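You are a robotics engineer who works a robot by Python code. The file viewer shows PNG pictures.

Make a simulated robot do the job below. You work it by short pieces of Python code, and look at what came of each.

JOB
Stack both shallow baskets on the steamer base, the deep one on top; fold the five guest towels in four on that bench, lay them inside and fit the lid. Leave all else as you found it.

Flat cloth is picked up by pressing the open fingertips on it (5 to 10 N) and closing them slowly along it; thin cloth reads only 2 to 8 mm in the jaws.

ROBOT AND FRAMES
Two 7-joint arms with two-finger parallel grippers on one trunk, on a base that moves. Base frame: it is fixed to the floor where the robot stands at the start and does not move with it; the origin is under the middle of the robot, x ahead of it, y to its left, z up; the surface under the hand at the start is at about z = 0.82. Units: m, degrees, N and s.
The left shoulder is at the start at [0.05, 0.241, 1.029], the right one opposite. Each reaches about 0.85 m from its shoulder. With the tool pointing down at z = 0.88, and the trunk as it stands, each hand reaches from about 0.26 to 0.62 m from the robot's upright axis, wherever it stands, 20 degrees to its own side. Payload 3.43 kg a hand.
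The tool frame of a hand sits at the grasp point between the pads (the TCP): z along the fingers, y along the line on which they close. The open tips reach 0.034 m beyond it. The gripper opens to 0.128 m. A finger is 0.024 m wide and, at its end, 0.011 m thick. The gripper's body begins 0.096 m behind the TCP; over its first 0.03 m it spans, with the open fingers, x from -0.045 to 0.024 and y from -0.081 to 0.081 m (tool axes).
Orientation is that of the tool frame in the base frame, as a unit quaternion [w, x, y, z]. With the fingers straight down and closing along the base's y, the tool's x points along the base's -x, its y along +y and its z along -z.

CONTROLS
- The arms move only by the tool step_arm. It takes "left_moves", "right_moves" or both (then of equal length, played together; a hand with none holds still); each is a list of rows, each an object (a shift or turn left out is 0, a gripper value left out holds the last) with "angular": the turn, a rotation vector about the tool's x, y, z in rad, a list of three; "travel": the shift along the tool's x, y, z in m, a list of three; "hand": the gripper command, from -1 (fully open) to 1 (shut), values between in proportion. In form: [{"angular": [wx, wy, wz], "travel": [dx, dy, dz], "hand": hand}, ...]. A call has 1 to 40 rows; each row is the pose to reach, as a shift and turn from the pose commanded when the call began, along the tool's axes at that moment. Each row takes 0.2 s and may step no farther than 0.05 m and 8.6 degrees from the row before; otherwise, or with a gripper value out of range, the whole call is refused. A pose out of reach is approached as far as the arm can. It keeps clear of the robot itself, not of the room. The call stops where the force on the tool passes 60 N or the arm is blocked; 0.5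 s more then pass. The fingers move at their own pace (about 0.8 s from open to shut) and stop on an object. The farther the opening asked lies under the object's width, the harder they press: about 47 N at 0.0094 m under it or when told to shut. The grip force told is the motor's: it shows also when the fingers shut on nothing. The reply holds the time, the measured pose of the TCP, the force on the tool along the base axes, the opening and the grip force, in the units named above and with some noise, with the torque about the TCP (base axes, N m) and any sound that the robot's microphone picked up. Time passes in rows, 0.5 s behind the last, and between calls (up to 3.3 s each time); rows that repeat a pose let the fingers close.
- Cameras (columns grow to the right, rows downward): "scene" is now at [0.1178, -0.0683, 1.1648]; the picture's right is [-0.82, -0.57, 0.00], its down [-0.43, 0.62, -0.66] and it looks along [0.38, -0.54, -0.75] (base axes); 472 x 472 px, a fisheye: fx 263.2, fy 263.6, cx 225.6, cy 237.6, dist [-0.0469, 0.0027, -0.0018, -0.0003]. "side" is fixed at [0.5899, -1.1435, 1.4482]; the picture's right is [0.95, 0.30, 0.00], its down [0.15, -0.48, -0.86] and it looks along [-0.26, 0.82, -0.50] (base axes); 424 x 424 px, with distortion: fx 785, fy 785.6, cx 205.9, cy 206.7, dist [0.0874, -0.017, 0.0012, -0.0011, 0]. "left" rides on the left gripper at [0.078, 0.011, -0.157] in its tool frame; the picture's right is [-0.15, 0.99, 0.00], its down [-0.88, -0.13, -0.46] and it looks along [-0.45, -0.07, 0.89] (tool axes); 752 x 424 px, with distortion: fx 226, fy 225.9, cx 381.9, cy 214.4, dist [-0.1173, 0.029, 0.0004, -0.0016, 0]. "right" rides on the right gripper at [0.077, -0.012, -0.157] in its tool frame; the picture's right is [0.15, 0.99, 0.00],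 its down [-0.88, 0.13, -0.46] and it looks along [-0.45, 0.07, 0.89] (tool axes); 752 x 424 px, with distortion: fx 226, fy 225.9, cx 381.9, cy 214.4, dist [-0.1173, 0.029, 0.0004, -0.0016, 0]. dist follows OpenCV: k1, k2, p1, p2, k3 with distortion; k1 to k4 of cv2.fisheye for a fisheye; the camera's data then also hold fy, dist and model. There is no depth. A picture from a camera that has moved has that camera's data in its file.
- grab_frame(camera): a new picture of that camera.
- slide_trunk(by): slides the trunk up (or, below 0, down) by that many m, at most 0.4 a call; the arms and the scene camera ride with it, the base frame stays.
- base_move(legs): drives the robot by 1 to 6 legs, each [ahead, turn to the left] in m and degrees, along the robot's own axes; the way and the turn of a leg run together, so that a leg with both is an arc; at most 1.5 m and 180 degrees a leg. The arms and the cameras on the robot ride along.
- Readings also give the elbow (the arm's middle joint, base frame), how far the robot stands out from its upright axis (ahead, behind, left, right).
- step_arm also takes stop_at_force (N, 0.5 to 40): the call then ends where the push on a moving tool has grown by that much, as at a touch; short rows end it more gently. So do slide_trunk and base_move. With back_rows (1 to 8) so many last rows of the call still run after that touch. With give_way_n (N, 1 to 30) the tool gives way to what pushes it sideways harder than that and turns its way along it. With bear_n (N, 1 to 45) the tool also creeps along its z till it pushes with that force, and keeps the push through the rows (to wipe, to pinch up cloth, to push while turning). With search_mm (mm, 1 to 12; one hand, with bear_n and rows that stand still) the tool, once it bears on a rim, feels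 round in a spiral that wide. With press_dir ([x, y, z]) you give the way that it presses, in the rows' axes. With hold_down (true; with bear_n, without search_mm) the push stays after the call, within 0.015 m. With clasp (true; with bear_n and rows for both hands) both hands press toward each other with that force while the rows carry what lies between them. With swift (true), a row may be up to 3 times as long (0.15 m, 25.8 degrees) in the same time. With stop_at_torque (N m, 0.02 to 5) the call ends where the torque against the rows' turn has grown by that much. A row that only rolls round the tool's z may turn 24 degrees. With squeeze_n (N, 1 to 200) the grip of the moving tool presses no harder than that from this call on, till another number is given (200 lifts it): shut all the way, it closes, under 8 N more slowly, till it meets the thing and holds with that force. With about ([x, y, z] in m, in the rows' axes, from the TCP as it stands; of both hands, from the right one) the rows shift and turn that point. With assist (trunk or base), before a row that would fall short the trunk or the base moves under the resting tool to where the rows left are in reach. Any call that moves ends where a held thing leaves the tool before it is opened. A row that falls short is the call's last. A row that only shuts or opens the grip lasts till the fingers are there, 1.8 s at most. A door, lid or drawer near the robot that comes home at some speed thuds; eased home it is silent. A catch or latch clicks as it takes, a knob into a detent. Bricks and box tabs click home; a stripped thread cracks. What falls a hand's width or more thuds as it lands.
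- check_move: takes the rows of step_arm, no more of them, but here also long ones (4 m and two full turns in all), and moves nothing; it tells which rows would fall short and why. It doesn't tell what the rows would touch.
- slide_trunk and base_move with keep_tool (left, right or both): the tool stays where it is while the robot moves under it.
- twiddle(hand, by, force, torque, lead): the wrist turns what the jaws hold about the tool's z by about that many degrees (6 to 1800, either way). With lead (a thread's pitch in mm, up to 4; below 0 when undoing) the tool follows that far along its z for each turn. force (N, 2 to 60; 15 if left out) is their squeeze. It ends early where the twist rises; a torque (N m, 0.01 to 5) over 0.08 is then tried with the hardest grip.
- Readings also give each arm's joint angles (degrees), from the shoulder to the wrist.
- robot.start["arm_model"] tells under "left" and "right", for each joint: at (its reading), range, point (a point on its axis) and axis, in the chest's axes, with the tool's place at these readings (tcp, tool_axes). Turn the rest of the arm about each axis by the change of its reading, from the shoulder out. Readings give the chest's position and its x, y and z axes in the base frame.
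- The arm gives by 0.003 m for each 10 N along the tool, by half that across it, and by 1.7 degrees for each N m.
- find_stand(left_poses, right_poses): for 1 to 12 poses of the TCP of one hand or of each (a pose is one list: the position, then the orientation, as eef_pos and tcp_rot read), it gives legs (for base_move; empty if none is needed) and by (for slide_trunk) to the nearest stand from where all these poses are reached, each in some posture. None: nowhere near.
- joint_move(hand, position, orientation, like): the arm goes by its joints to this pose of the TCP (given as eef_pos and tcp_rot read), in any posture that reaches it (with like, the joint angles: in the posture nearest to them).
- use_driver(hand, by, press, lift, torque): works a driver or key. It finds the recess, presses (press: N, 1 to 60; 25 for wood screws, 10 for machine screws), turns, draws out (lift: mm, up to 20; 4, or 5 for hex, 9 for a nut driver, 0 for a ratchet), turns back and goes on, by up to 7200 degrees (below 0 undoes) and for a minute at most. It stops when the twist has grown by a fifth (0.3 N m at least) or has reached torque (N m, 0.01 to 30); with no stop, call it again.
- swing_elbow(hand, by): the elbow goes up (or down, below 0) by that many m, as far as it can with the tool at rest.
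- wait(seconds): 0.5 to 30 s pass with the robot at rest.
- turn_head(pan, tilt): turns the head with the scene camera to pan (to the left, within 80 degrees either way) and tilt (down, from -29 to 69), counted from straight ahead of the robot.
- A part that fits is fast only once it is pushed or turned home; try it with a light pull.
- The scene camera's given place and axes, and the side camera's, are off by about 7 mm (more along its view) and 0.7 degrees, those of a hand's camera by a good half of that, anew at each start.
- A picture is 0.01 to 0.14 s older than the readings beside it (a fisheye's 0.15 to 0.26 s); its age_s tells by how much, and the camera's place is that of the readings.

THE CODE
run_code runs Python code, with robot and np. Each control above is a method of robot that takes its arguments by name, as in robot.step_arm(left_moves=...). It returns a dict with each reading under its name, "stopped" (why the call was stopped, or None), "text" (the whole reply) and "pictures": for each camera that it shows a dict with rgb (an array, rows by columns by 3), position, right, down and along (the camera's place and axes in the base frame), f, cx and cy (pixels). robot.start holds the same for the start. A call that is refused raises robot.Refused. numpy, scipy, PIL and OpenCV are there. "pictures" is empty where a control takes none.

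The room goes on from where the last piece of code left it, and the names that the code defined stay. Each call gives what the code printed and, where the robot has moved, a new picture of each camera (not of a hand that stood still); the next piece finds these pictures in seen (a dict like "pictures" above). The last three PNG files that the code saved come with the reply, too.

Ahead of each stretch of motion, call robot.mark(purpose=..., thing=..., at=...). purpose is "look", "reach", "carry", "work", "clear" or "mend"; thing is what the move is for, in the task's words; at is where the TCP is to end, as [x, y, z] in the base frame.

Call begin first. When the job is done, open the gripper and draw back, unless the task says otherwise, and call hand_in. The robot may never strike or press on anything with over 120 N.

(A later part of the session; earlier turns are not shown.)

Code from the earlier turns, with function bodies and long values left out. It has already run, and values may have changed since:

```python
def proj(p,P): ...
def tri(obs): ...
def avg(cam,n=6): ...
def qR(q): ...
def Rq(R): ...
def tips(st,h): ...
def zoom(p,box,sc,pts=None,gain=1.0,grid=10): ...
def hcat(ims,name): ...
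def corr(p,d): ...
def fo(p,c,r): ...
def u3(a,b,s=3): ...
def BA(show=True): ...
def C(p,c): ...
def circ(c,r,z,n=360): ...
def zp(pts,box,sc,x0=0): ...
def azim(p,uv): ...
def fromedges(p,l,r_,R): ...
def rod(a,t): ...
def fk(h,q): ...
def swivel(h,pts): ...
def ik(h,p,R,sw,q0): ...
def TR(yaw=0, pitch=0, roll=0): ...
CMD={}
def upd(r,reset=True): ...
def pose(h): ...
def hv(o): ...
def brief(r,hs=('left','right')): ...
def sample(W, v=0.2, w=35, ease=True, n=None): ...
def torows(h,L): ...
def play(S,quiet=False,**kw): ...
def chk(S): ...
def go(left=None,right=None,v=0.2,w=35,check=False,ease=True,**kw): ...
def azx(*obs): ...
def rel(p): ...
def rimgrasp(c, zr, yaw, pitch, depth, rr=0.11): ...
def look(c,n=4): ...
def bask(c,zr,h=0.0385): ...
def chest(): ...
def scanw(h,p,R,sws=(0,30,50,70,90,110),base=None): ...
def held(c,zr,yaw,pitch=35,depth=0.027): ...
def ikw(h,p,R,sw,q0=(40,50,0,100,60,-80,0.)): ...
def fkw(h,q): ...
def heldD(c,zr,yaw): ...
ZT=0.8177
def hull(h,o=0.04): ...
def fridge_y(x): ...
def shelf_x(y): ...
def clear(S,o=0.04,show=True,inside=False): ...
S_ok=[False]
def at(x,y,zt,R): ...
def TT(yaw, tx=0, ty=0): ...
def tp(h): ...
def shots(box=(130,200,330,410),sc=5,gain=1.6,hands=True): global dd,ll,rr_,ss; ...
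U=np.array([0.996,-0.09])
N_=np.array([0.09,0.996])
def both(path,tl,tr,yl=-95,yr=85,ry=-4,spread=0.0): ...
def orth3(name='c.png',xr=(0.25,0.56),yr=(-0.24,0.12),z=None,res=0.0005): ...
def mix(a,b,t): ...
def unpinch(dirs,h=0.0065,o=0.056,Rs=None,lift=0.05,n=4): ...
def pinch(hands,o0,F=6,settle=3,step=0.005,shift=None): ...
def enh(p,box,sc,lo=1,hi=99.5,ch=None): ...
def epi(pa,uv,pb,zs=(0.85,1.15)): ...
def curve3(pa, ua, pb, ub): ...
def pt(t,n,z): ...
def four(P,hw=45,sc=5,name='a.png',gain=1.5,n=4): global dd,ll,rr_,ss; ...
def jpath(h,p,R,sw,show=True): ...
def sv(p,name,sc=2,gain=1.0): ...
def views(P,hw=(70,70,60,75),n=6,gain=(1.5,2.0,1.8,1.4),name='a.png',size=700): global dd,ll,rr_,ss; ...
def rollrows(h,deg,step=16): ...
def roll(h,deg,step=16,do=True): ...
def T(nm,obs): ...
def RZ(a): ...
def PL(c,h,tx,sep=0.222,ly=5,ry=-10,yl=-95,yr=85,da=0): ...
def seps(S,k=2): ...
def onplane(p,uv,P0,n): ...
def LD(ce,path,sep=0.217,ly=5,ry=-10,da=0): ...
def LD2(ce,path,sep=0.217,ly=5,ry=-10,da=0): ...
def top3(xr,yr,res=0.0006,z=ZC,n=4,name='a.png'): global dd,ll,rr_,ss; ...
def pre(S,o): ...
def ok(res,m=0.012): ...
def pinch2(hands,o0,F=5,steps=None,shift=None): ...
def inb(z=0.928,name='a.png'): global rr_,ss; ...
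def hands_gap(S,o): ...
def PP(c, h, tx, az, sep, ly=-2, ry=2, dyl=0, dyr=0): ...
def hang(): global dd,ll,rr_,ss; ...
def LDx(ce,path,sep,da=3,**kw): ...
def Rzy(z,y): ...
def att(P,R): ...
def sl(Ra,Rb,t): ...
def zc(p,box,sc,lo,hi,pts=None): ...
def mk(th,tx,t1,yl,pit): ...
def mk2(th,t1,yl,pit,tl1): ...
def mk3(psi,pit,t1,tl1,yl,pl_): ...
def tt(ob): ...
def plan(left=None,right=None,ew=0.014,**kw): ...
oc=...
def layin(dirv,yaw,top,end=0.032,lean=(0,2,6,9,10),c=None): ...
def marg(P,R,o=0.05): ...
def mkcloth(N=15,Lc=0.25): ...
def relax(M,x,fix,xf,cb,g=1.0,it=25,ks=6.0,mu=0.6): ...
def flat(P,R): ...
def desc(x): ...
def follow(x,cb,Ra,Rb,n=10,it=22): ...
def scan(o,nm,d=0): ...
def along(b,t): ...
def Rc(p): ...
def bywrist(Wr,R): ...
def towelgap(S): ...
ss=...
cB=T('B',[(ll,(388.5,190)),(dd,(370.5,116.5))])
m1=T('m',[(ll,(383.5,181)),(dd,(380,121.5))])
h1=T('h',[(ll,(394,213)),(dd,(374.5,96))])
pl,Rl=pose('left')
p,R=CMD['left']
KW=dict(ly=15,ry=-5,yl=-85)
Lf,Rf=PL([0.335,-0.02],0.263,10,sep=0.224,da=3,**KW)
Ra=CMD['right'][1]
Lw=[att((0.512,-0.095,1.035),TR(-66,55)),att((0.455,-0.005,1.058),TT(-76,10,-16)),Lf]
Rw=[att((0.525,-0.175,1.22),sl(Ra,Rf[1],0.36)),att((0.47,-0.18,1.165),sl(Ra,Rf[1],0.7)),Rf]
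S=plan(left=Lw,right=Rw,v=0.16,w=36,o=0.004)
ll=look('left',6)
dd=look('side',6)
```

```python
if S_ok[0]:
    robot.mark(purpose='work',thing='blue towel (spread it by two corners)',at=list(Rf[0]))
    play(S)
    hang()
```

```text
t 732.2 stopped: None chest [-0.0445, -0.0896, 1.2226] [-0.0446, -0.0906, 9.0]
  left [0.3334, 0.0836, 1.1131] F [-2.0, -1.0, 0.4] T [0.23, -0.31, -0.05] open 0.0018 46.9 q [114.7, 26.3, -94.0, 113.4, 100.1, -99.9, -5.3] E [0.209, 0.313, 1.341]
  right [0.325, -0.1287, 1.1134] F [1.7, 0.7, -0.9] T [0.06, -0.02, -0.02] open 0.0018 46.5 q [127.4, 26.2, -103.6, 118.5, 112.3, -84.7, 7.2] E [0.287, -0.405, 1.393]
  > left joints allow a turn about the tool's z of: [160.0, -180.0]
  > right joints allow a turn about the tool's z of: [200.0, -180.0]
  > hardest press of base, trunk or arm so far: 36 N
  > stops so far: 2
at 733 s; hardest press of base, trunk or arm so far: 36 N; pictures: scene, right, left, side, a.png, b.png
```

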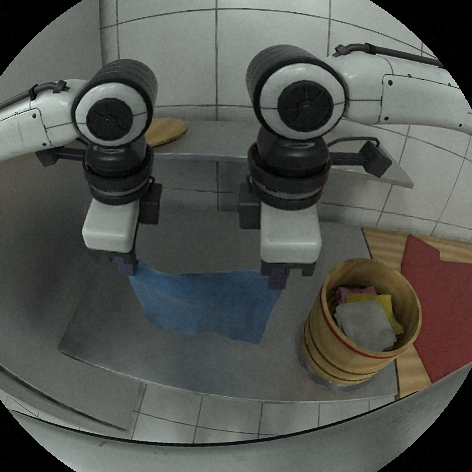

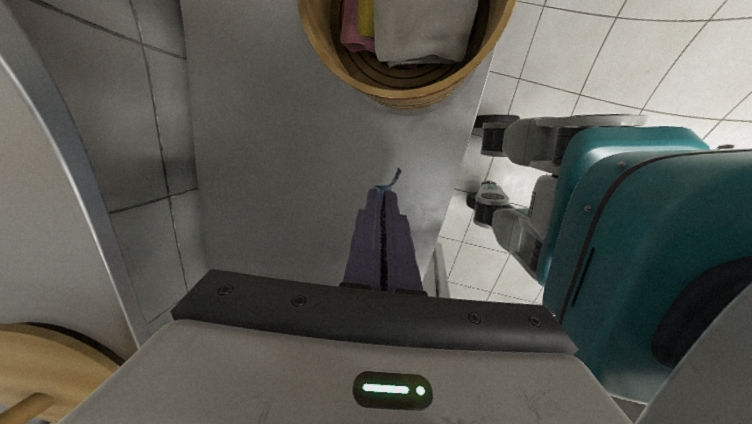

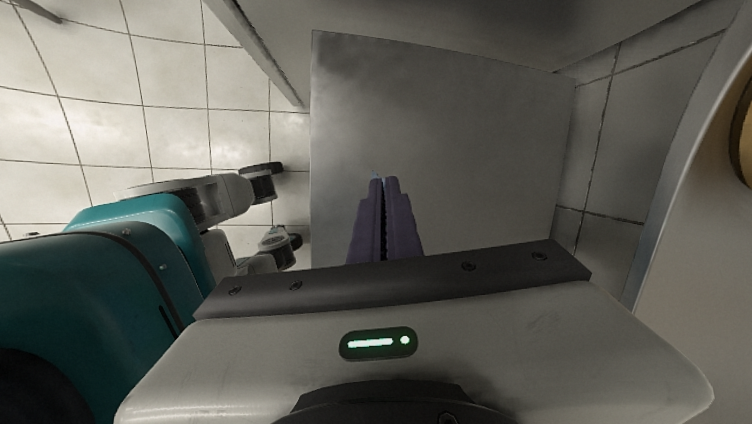

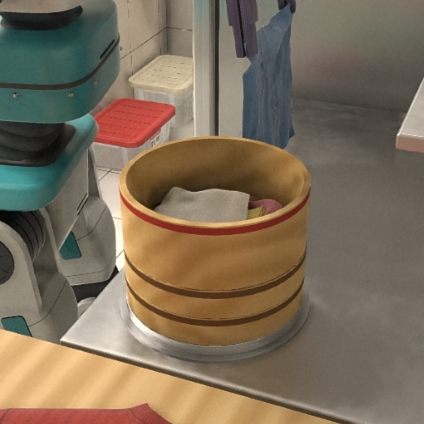

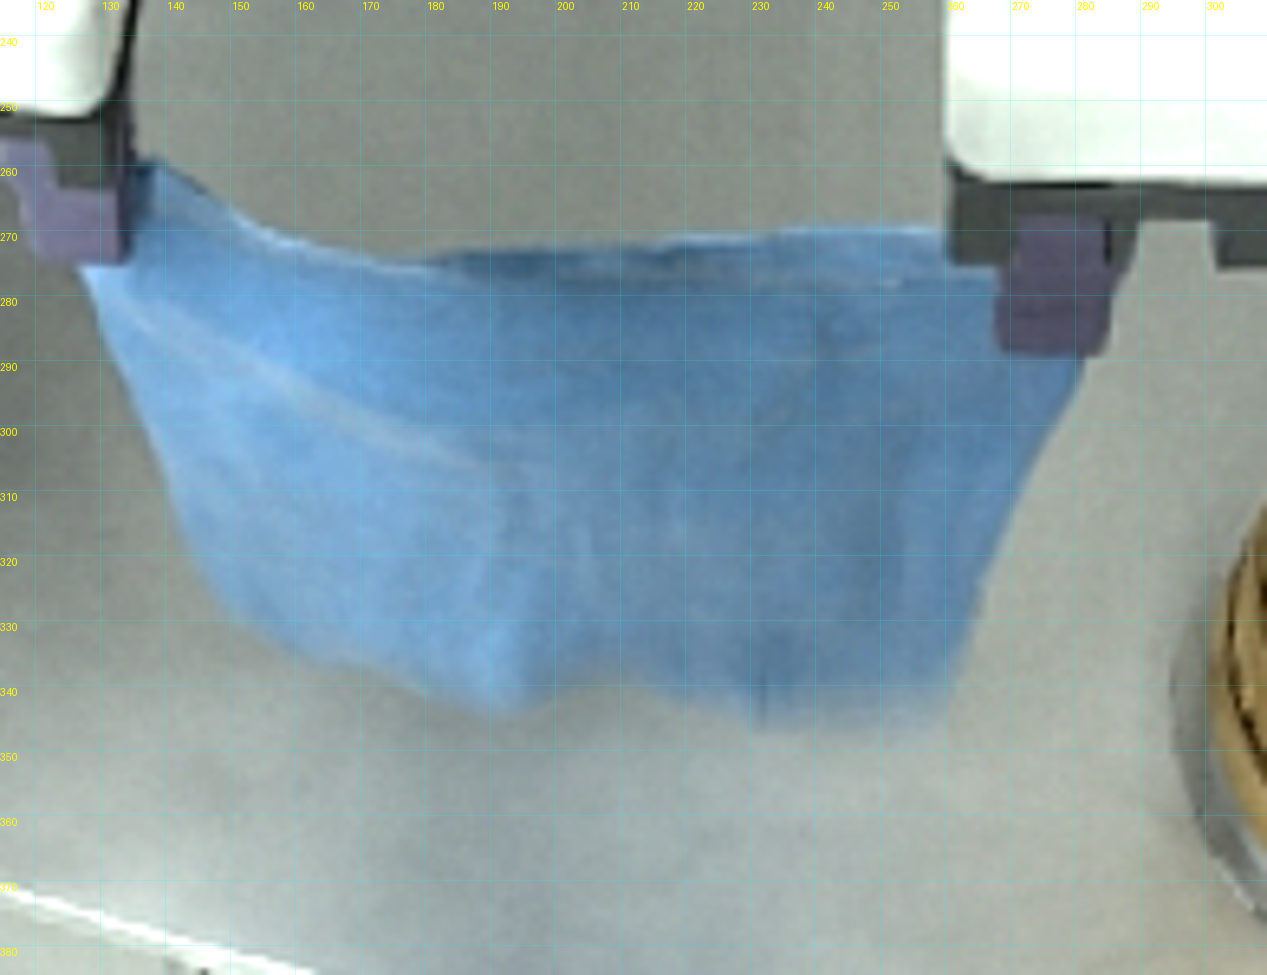

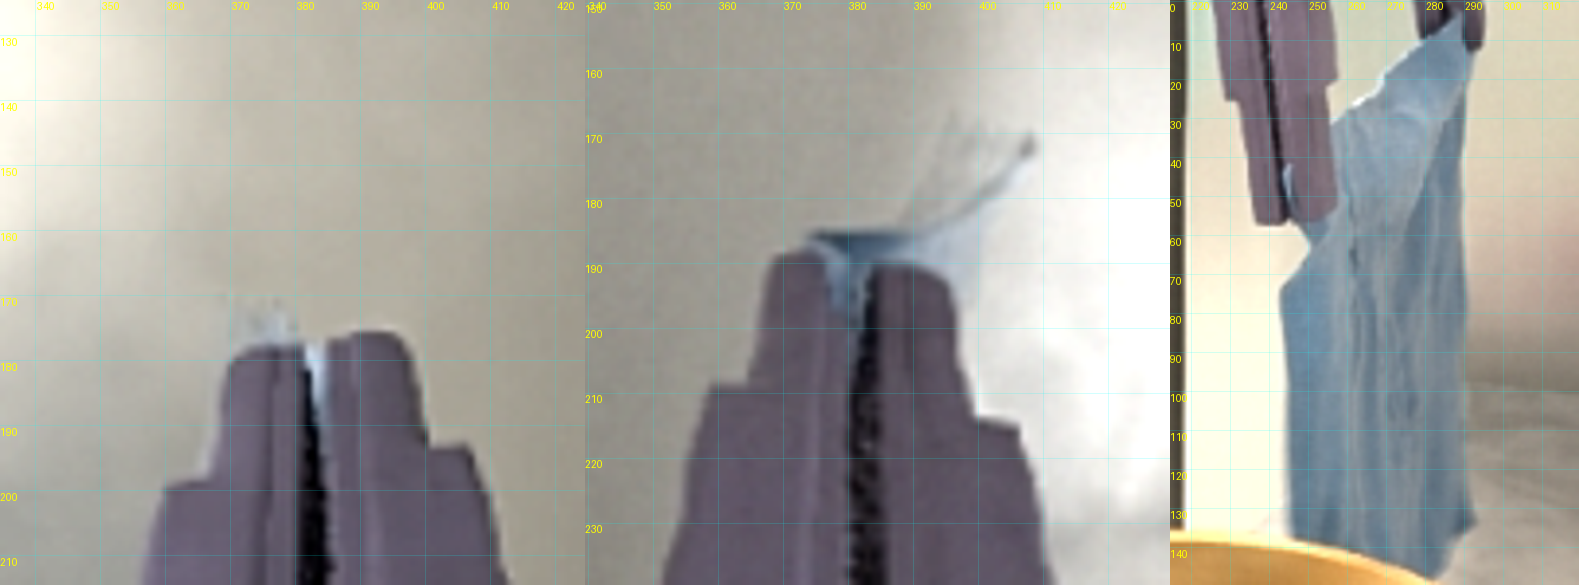

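```python
hang()
cv=curve3(ss,[(138,259),(147,265),(157,271),(177,275),(200,273),(230,271),(258,269)],dd,[(289,3),(280,10),(270,18),(263,25),(256,32),(250,38),(244,42)])
print(cv); print(tp('left'),tp('right'))
```

```text
[[ 0.3462  0.0718  1.0958  0.0001]
 [ 0.3394  0.0561  1.0917  0.0001]
 [ 0.3328  0.0395  1.0878  0.    ]
 [ 0.3288  0.0086  1.0871  0.    ]
 [ 0.3312 -0.0245  1.092   0.    ]
 [ 0.3334 -0.0661  1.0972  0.    ]
 [ 0.3353 -0.1042  1.1018  0.    ]]
[0.339266   0.09211703 1.08071095] [ 0.33072983 -0.13173294  1.08002381]
at 736 s; hardest press of base, trunk or arm so far: 36 N; pictures: a.png, b.png
```

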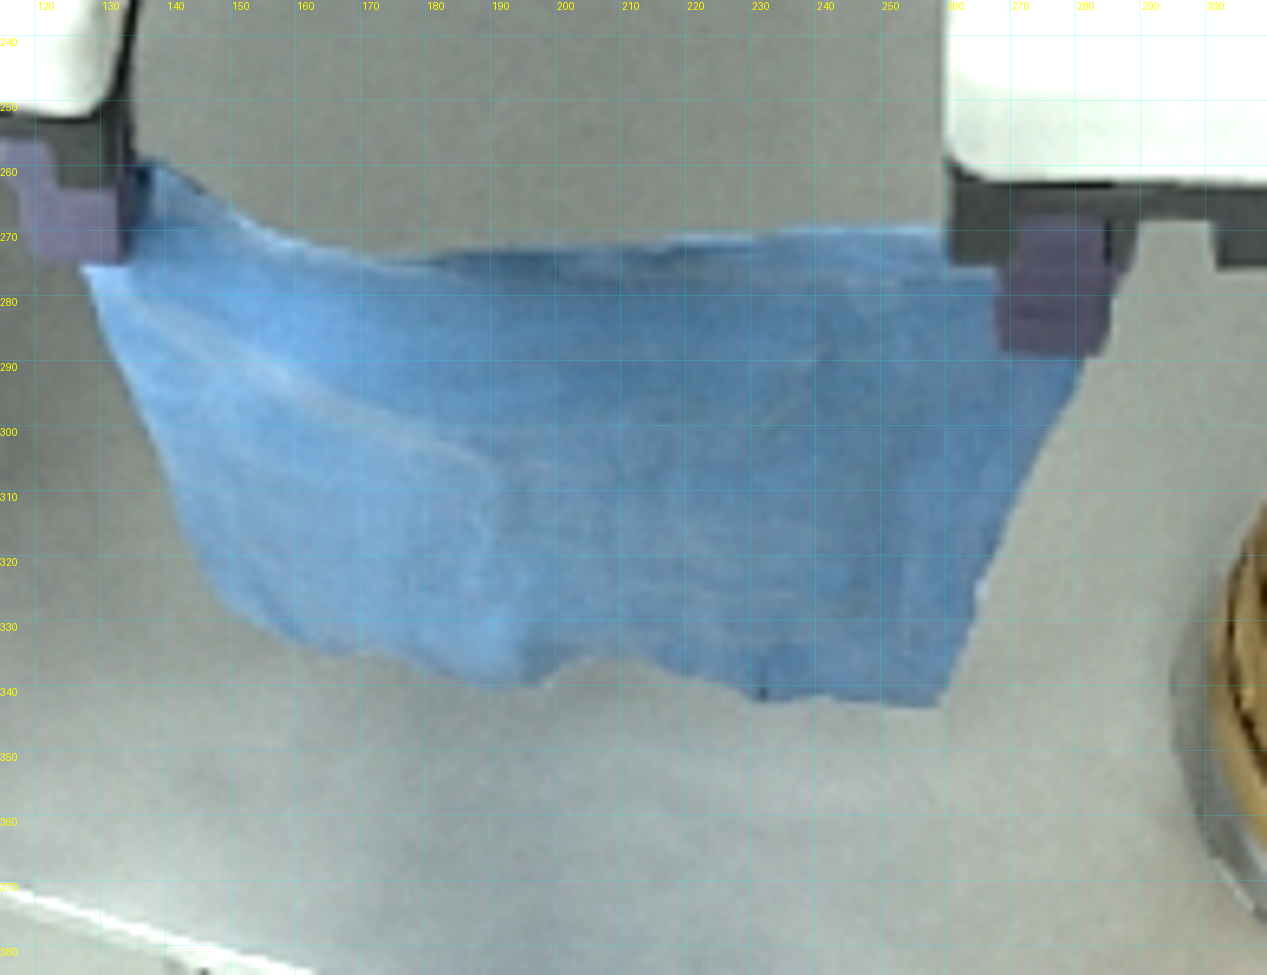

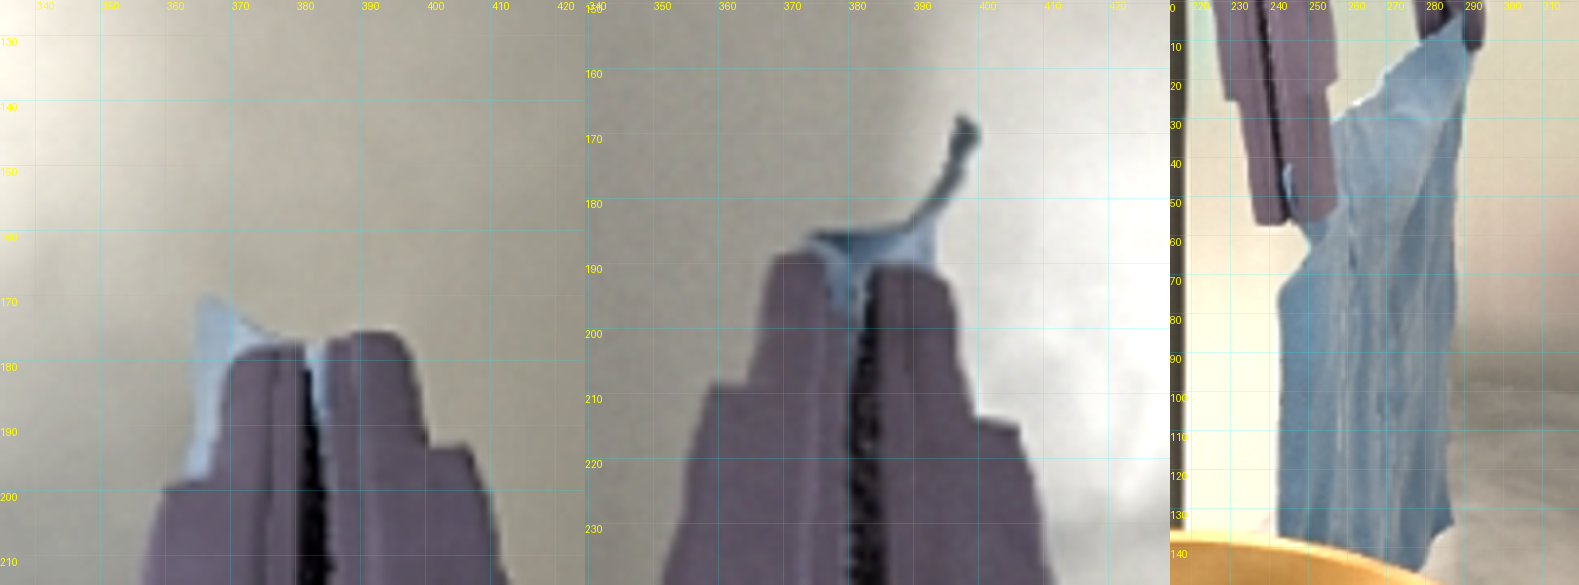

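```python
sepB=0.232
Lw,Rw=LDx([0.345,-0.018],[(-0.012,0.25,9),(0.05,0.21,8),(0.10,0.16,8),(0.152,0.097,8)],sepB,**KW)
S=plan(left=Lw,right=Rw,v=[0.05,0.25,0.22,0.15],o=0.004); seps(S)
if S_ok[0]:
    robot.mark(purpose='work',thing='blue towel (lay its lower half on the bench)',at=list(Rw[-1][0]))
    play(S)
    top3((0.30,0.54),(-0.17,0.14),res=0.0005)
```

```text
clear: {'l.shelf': '0.058@9', 'l.elbowworst': '0.037@2', 'r.shelf': '0.049@9'} hands 0.036@1
check: 9 rows; every row is in reach
[0.225, 0.229, 0.229, 0.229, 0.229]
t 737.9 stopped: None chest [-0.0446, -0.0897, 1.2236] [-0.0446, -0.0906, 9.0]
  left [0.4963, 0.0818, 0.9477] F [-2.2, -3.9, 0.5] T [-0.02, -0.26, 0.02] open 0.0018 47.0 q [93.5, 11.2, -105.0, 73.1, 82.3, -83.9, -27.4] E [0.267, 0.243, 1.237]
  right [0.4881, -0.1358, 0.9473] F [-0.3, 2.2, -0.3] T [0.27, -0.53, 0.23] open 0.0018 46.7 q [102.9, 21.8, -116.2, 88.5, 94.0, -71.6, -14.7] E [0.341, -0.375, 1.281]
  > left joints allow a turn about the tool's z of: [140.0, -200.0]
  > right joints allow a turn about the tool's z of: [190.0, -150.0]
  > hardest press of base, trunk or arm so far: 36 N
  > stops so far: 2
at 738 s; hardest press of base, trunk or arm so far: 36 N; pictures: scene, right, left, side, a.png
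```

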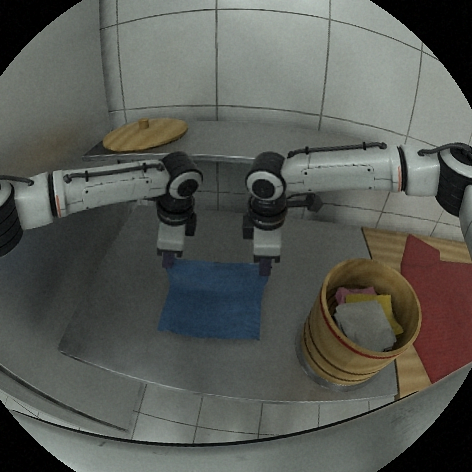

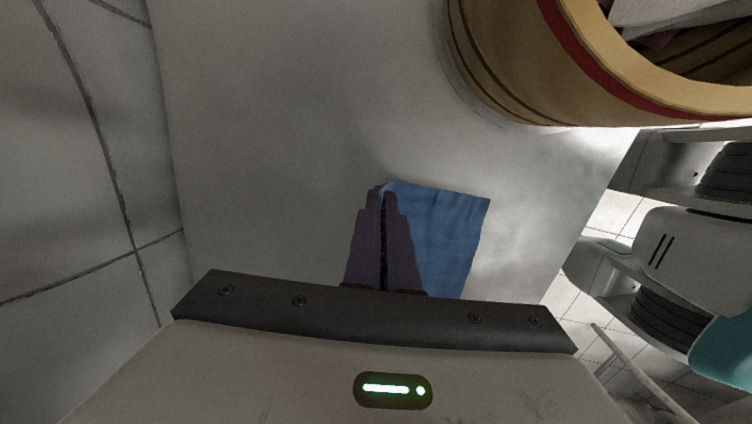

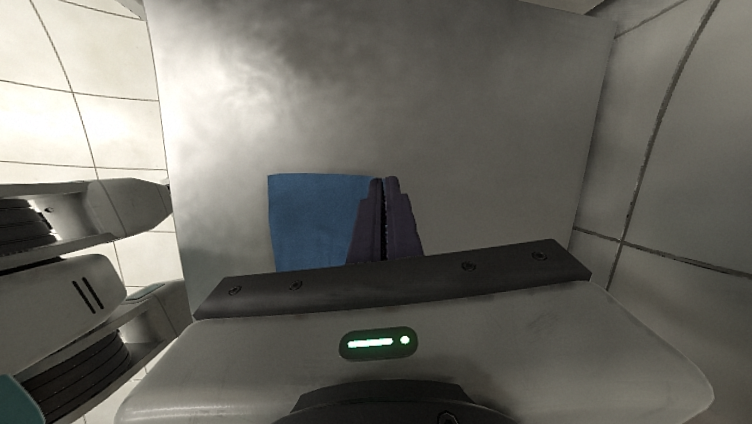

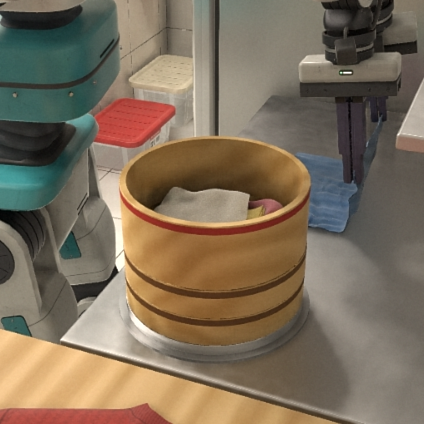

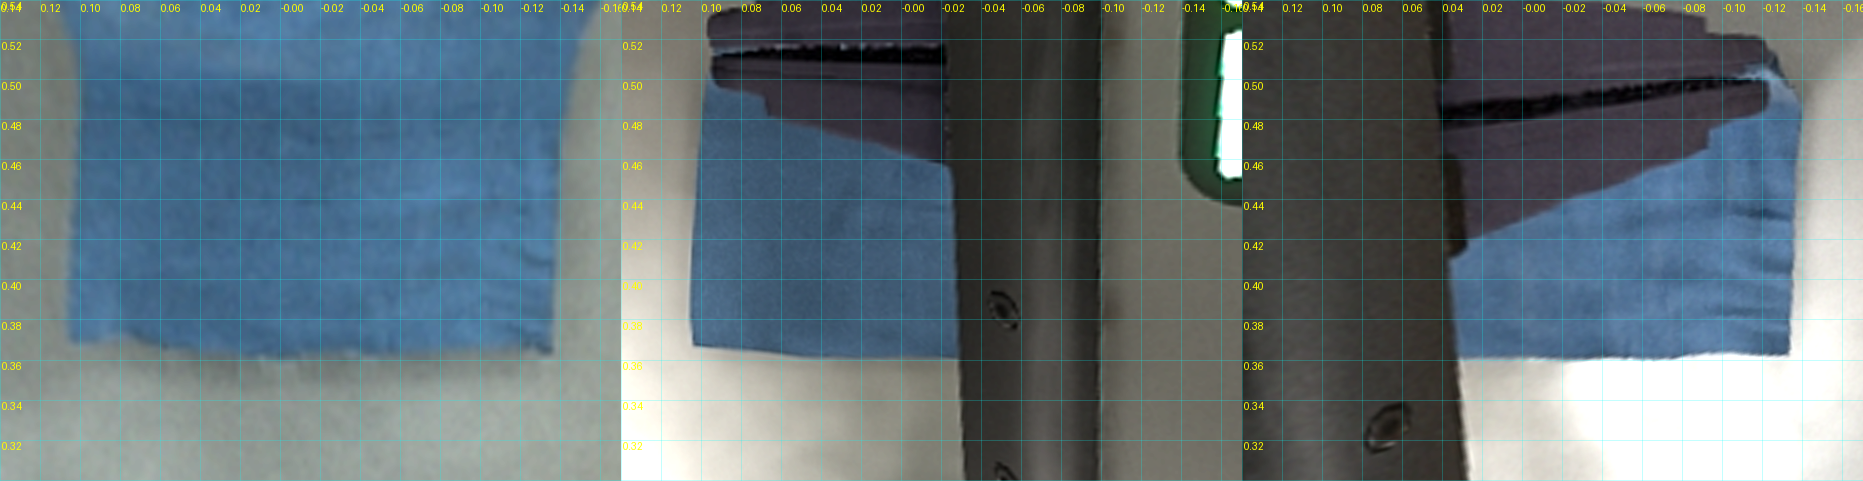

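```python
ceB=[0.3655,-0.0165]
Lw,Rw=LDx(ceB,[(0.10,0.078,14),(0.052,0.042,23),(0.026,0.02,27)],0.229,da=3.4,**KW)
S=plan(left=Lw,right=Rw,v=0.14,o=0.004,m=0.003); seps(S)
if S_ok[0]:
    robot.mark(purpose='work',thing='blue towel (first fold)',at=list(Rw[-1][0]))
    play(S)
    top3((0.32,0.52),(-0.17,0.14),res=0.0005)
```

```text
clear: {'l.tips': '0.012@7', 'l.elbowworst': '0.037@7', 'r.stack': '0.018@6', 'r.tips': '0.013@7'} hands 0.037@2
check: 7 rows; every row is in reach
[0.227, 0.226, 0.226, 0.226]
t 740.6 stopped: None chest [-0.0445, -0.0898, 1.222] [-0.0446, -0.0906, 9.0]
  left [0.3805, 0.087, 0.8673] F [-0.5, -2.3, 0.5] T [0.13, 0.03, -0.05] open 0.0018 47.3 q [88.7, 21.6, -118.9, 114.5, 47.9, -80.0, 15.4] E [0.245, 0.297, 1.206]
  right [0.3731, -0.1299, 0.867] F [-0.4, -0.5, -2.8] T [0.24, -0.52, 0.29] open 0.0018 46.8 q [98.2, 14.9, -128.3, 119.7, 54.7, -72.6, 36.7] E [0.349, -0.34, 1.253]
  > left joints allow a turn about the tool's z of: [210.0, -230.0]
  > right joints allow a turn about the tool's z of: [220.0, -220.0]
  > hardest press of base, trunk or arm so far: 36 N
  > stops so far: 2
at 741 s; hardest press of base, trunk or arm so far: 36 N; pictures: scene, right, left, side, a.png
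```

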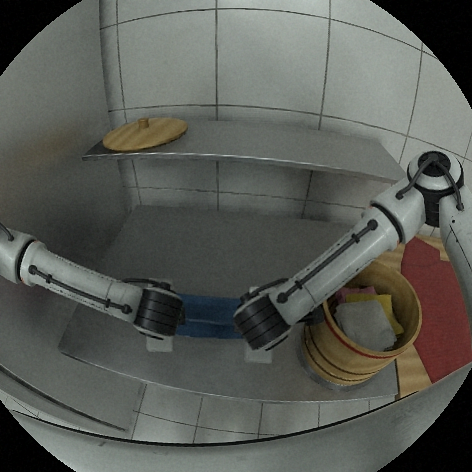

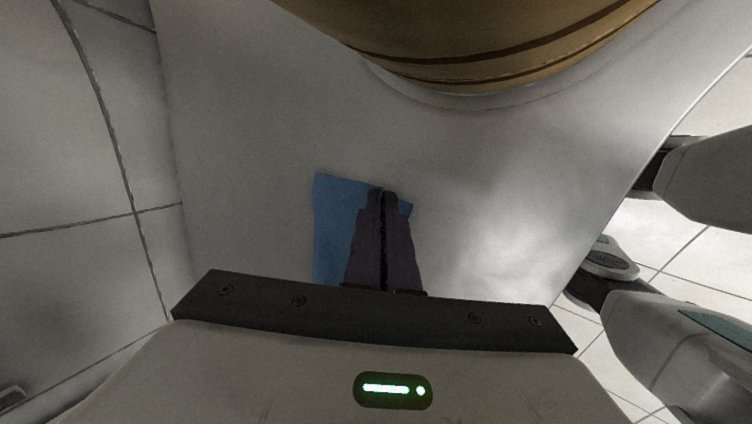

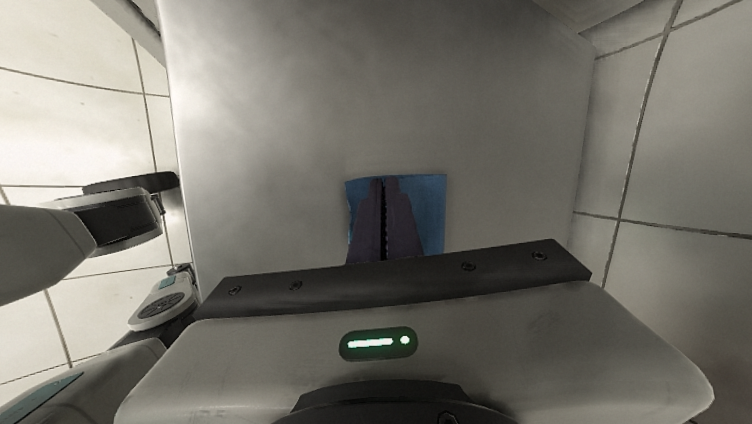

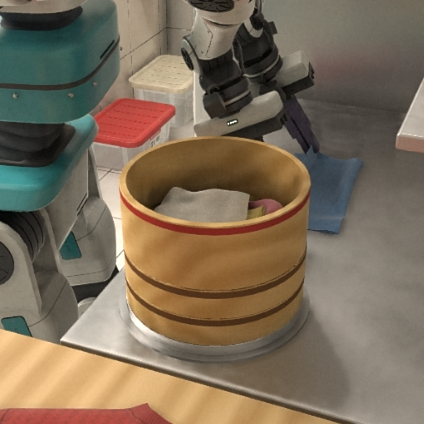

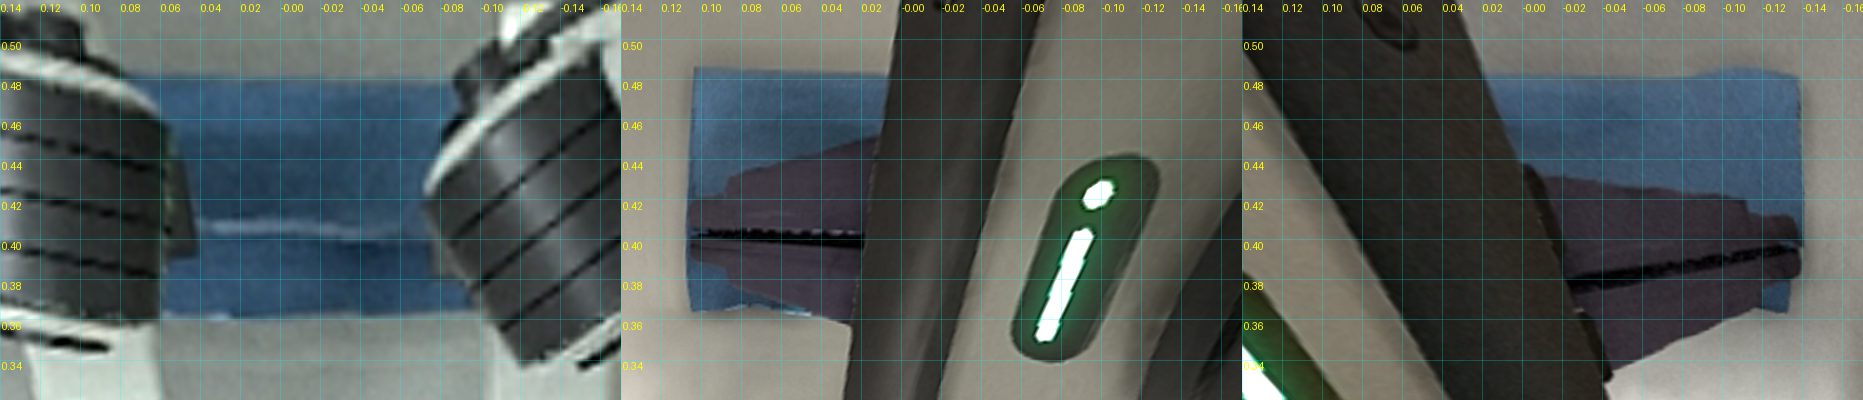

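```python
Lw,Rw=LDx(ceB,[(0.0,0.024,23),(-0.002,0.052,18)],0.229,da=3.4,**KW)
Lw=[tuple(w[:2])+(0.03,) for w in Lw]; Rw=[tuple(w[:2])+(0.03,) for w in Rw]
S=plan(left=Lw,right=Rw,v=0.1,o=0.03,m=0.001,pre_o=0.03)
if S_ok[0]:
    robot.mark(purpose='clear',thing='blue towel (folded in half)',at=list(Rw[-1][0]))
    play(S)
    top3((0.32,0.52),(-0.17,0.14),res=0.0005)
print(shelf_x(np.array([0.1,0.18,0.26])))
```

```text
clear: {'l.tips': '0.005@1', 'l.elbowworst': '0.034@3', 'r.stack': '0.019@1', 'r.tips': '0.007@1'} hands 0.037@5
check: 5 rows; every row is in reach
t 742.5 stopped: None chest [-0.0445, -0.0899, 1.2232] [-0.0446, -0.0906, 9.0]
  left [0.3575, 0.0884, 0.9013] F [-1.0, -1.0, -0.5] T [0.22, -0.15, -0.16] open 0.0299 0.0 q [93.4, 23.5, -114.2, 116.4, 63.0, -82.0, 8.8] E [0.241, 0.305, 1.232]
  right [0.3504, -0.1291, 0.9007] F [-0.8, -0.9, -3.5] T [0.18, -0.7, 0.09] open 0.0299 0.0 q [102.4, 18.8, -122.4, 121.4, 69.6, -71.2, 27.3] E [0.344, -0.36, 1.277]
  > left joints allow a turn about the tool's z of: [190.0, -190.0]
  > right joints allow a turn about the tool's z of: [170.0, -210.0]
  > hardest press of base, trunk or arm so far: 36 N
  > stops so far: 2
[0.61588408 0.62335608 0.63082808]
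at 743 s; hardest press of base, trunk or arm so far: 36 N; pictures: scene, right, left, side, a.png
```

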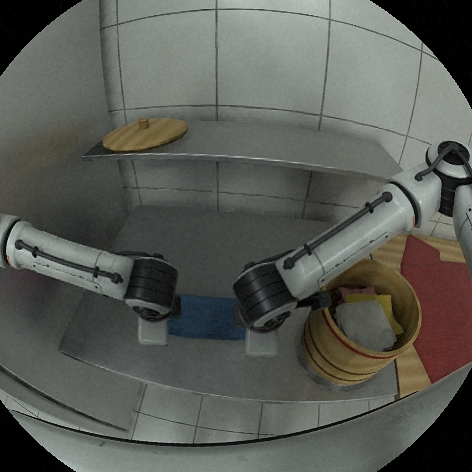

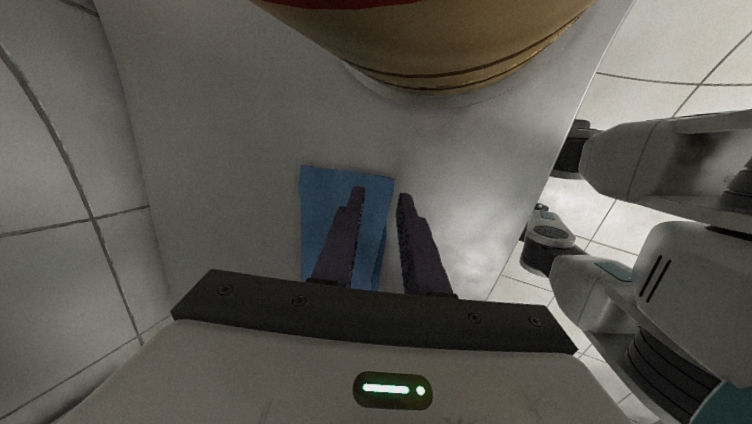

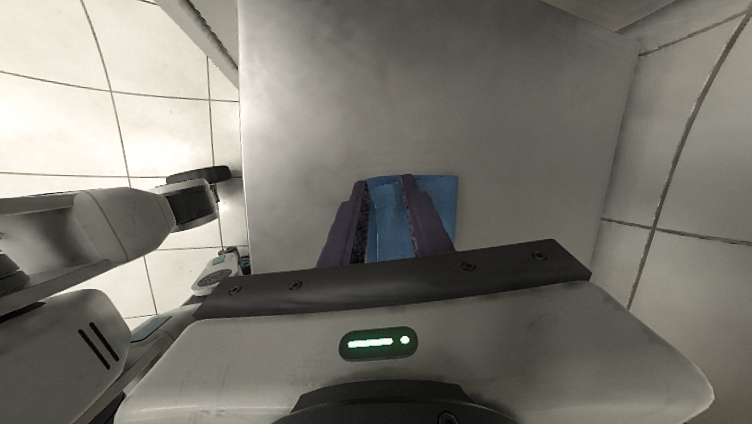

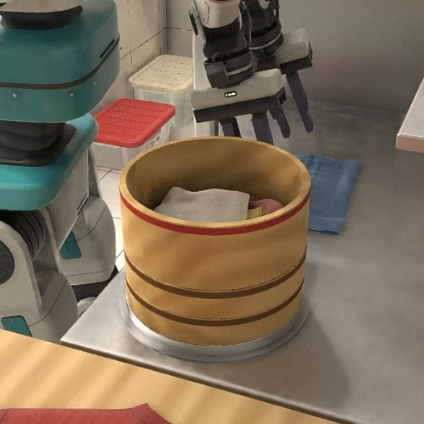

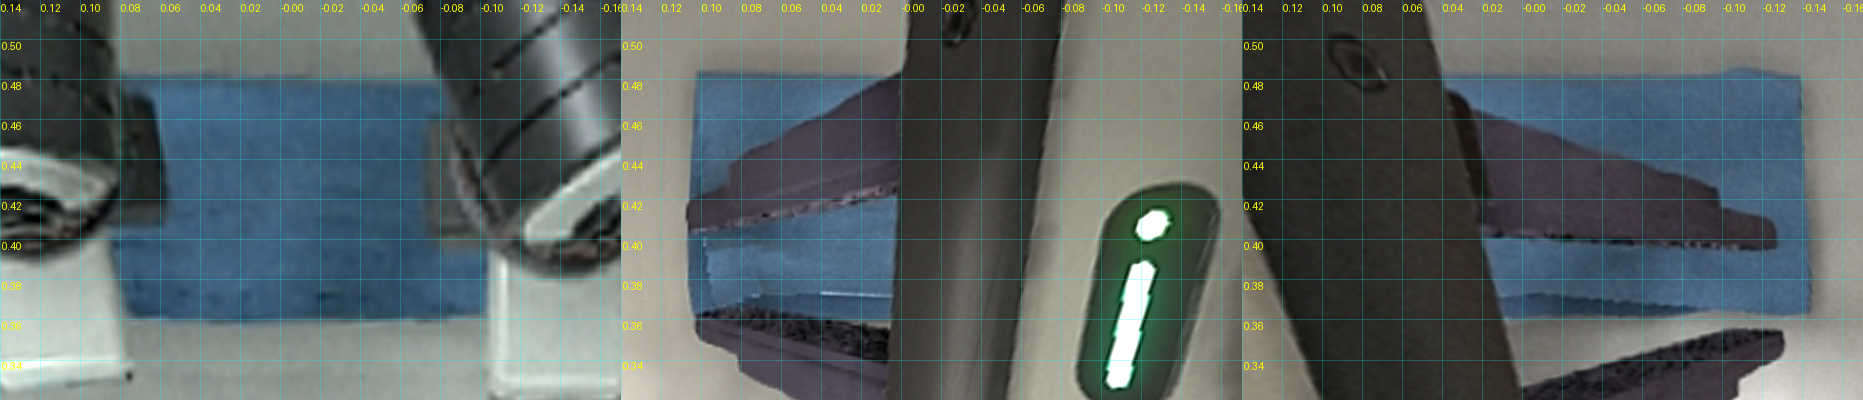

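```python
Lw=[att((0.48,0.125,0.91),TT(-72,15,14))+(0.03,),att((0.545,0.17,1.0),TT(-48,19,7))+(0.04,),att((0.565,0.185,1.15),TT(-22,26,6))+(0.05,),att((0.645,0.182,1.235),TR(0,50))+(0.06,)]
Rw=[att((0.372,-0.11,0.892),TT(70,14,-3))+(0.04,),att((0.39,-0.075,0.897),TT(47,9,-2))+(0.055,),att((0.41,-0.04,0.89),TT(22,4,-1))+(0.074,),att((0.423,-0.019,0.872),TR(-1.5,0))+(0.074,)]
S=plan(left=Lw,right=Rw,v=0.2,w=38,o=0.06)
if S_ok[0]:
    robot.mark(purpose='reach',thing='blue towel (middle of the half-folded strip)',at=list(Rw[-1][0]))
    play(S)
    rr_=look('right',5); ss=look('scene',8); ll=look('left',6)
    hcat([oc(ss,20,140,(0.32,0.53),(-0.17,0.15),0.0005),oc(rr_,20,200,(0.32,0.53),(-0.17,0.15),0.0005)],'a.png')
```

```text
clear: {'l.shelf': '0.042@10', 'l.tips': '0.046@1', 'l.elbowworst': '0.023@15', 'r.stack': '0.057@1', 'r.tips': '0.048@1'} hands 0.042@1
check: 16 rows; every row is in reach
  ! right off by 0.0023 0.6
t 746.2 stopped: None chest [-0.0446, -0.0897, 1.2232] [-0.0446, -0.0906, 9.0]
  left [0.6183, 0.1843, 1.2573] F [-1.6, -0.3, -0.5] T [0.04, -0.15, 0.01] open 0.0598 0.0 q [110.2, 32.6, -87.5, 76.0, 73.6, -66.5, 39.3] E [0.199, 0.343, 1.318]
  right [0.4238, -0.0204, 0.9044] F [0.1, -0.6, 0.2] T [0.23, -0.53, 0.05] open 0.0738 0.0 q [92.3, 7.7, -108.7, 79.3, 96.2, -72.7, 80.5] E [0.35, -0.297, 1.229]
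  > left joints allow a turn about the tool's z of: [210.0, -140.0]
  > right joints allow a turn about the tool's z of: [90.0, -250.0]
  > hardest press of base, trunk or arm so far: 36 N
  > stops so far: 2
at 746 s; hardest press of base, trunk or arm so far: 36 N; pictures: scene, right, left, side, a.png
```

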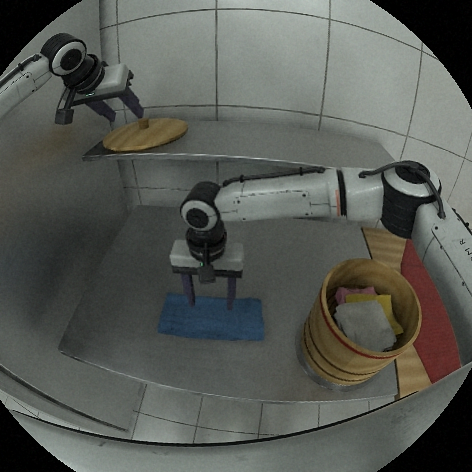

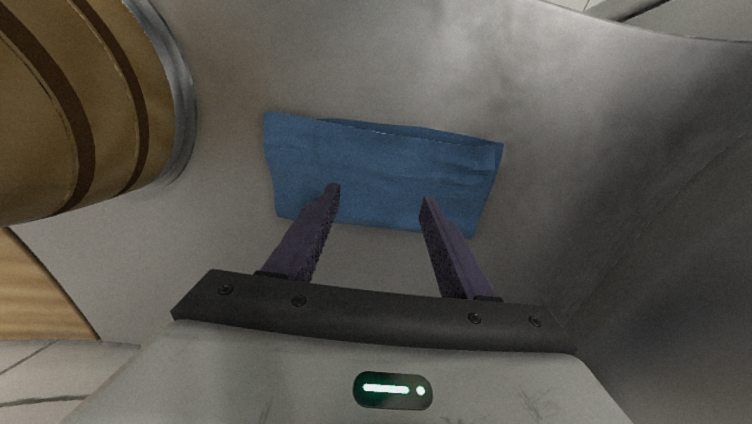

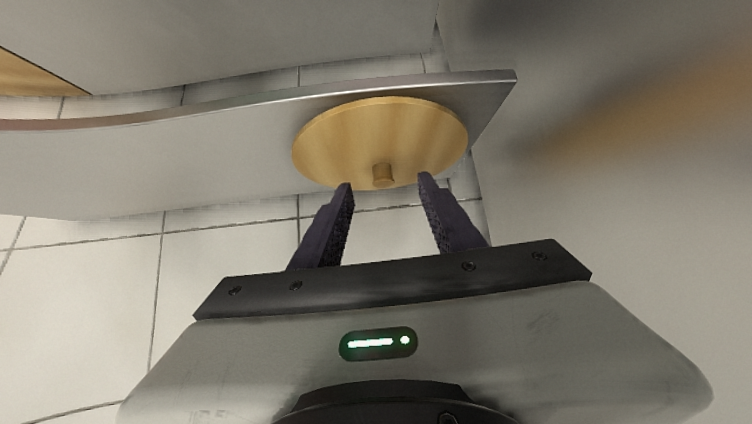

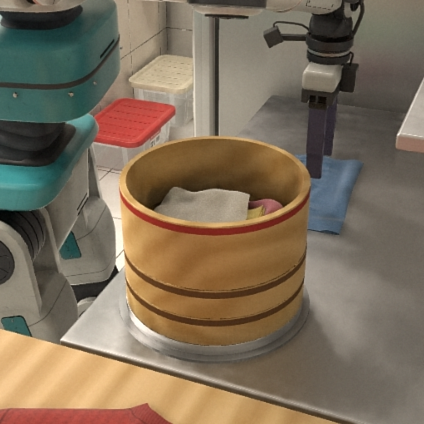

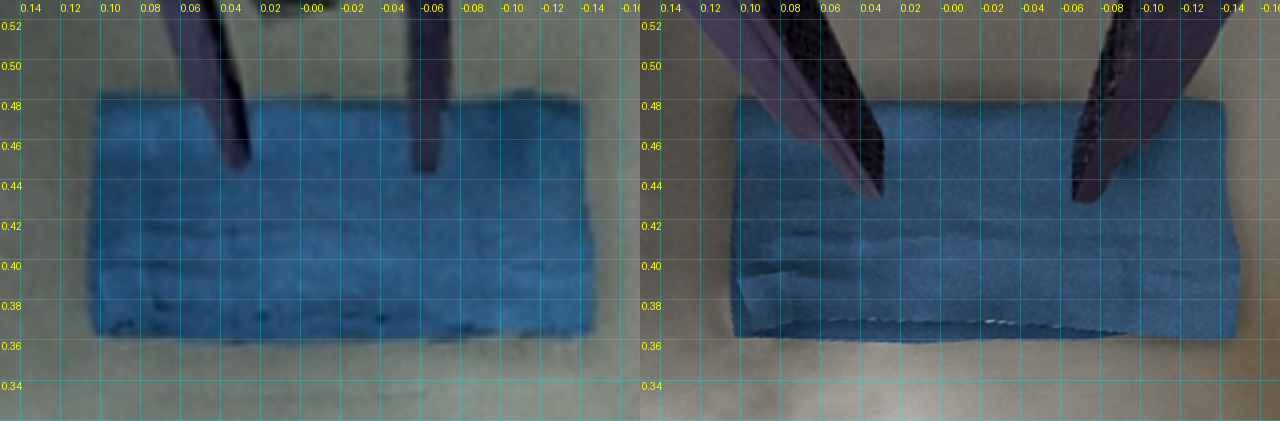

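```python
llLid0=ll
cx=0.4235; R0=TR(-1,0)
S=plan(right=[at(cx,-0.0195,0.8235,R0)+(0.074,)],v=0.12,m=0,o=0.074)
if S_ok[0]:
    robot.mark(purpose='reach',thing='blue towel (middle of the half-folded strip)',at=[cx,-0.0195,0.8575])
    play(S)
    robot.mark(purpose='work',thing='blue towel (pinch for second fold)',at=[cx,-0.0195,0.855])
    r=pinch2(['right'],0.074,F=6)
    rr_=look('right',5); ss=look('scene',8)
    hcat([oc(ss,20,160,(0.32,0.53),(-0.17,0.15),0.0005),oc(rr_,20,200,(0.32,0.53),(-0.17,0.15),0.0005)],'a.png')
```

```text
clear: {'r.tips': '0.006@3'} hands 0.175@1
check: 3 rows; every row is in reach
t 747.3 stopped: None chest [-0.0445, -0.0898, 1.2233] [-0.0446, -0.0906, 9.0]
  right [0.4236, -0.0197, 0.8573] F [1.0, 0.6, 0.3] T [0.0, -0.16, 0.18] open 0.0738 0.0 q [87.2, 6.5, -110.8, 76.9, 91.7, -68.7, 80.1] E [0.349, -0.291, 1.201]
  > right joints allow a turn about the tool's z of: [90.0, -250.0]
  > hardest press of base, trunk or arm so far: 36 N
  > stops so far: 2
t 750.9 stopped: None chest [-0.045, -0.0899, 1.2232] [-0.0446, -0.0906, 9.0]
  right [0.4222, -0.0186, 0.8556] F [1.4, -0.1, 5.9] T [-0.06, -0.05, 0.2] open 0.0092 46.0 q [86.7, 6.5, -110.5, 76.6, 91.6, -68.7, 79.9] E [0.349, -0.291, 1.199]
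  > right joints allow a turn about the tool's z of: [90.0, -250.0]
  > hardest press of base, trunk or arm so far: 36 N
  > stops so far: 2
pinch took 3.6
at 751 s; hardest press of base, trunk or arm so far: 36 N; pictures: scene, right, side, a.png
```

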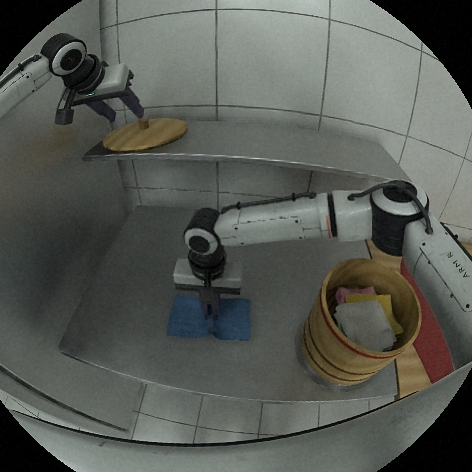

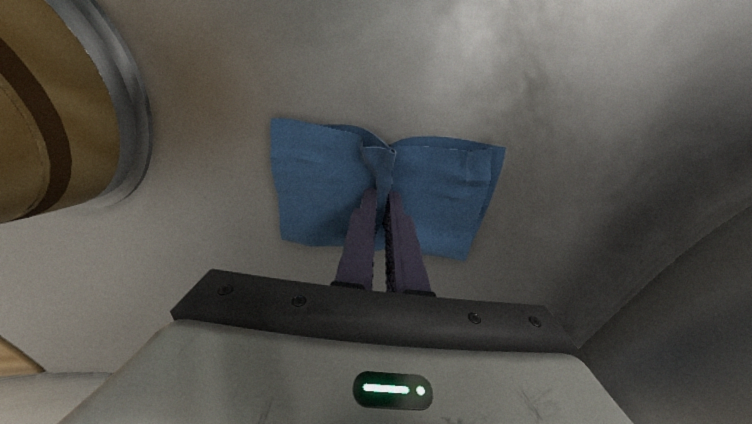

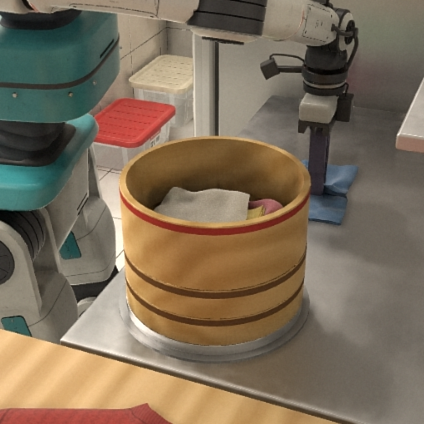

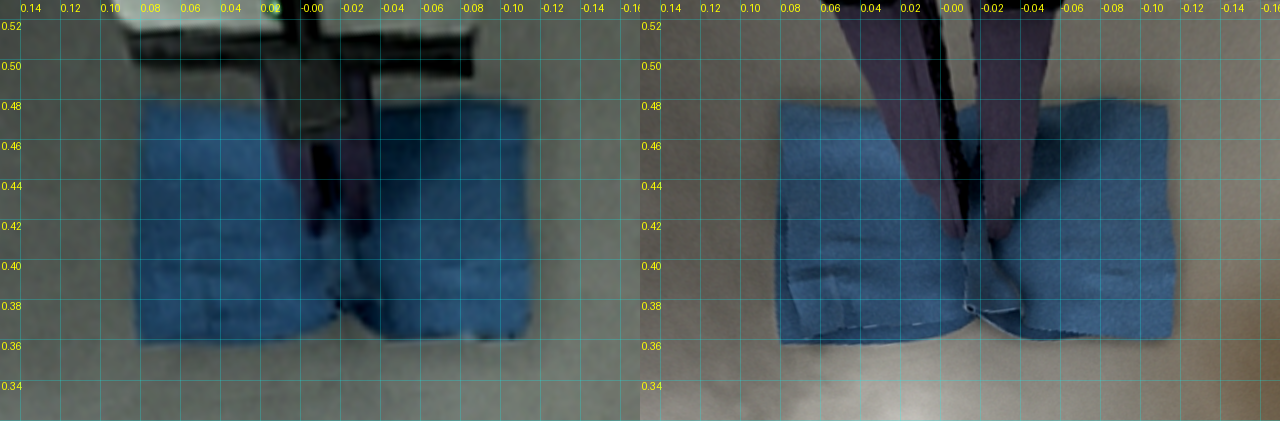

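```python
cx=0.423
W=[at(cx,-0.011,0.865,TT(-1,0,3)),at(cx,0.027,ZT+0.10,TT(-0.5,0,13)),at(cx,0.066,ZT+0.128,TT(0,0,20))]
S=plan(right=W,v=0.13,m=0,o=0.009)
if S_ok[0]:
    robot.mark(purpose='work',thing='blue towel (second fold: lift by the middle)',at=list(W[-1][0]))
    play(S)
    rr_=look('right',6); ss=look('scene',8); dd=look('side',6)
    hcat([zc(rr_,(325,105,435,235),6,10,150),zc(ss,(140,255,210,340),8,10,140),zc(dd,(280,70,380,180),6,10,170)],'a.png')
```

```text
clear: {'r.tips': '0.017@1'} hands 0.137@7
check: 7 rows; every row is in reach
t 752.8 stopped: None chest [-0.0446, -0.0899, 1.2242] [-0.0446, -0.0906, 9.0]
  right [0.4217, 0.0538, 0.9775] F [1.9, -0.6, -0.6] T [0.21, -0.18, 0.1] open 0.0092 46.1 q [92.2, 11.4, -97.5, 83.3, 96.8, -63.7, 79.0] E [0.351, -0.316, 1.234]
  > right joints allow a turn about the tool's z of: [90.0, -250.0]
  > hardest press of base, trunk or arm so far: 36 N
  > stops so far: 2
at 754 s; hardest press of base, trunk or arm so far: 36 N; pictures: scene, right, side, a.png
```

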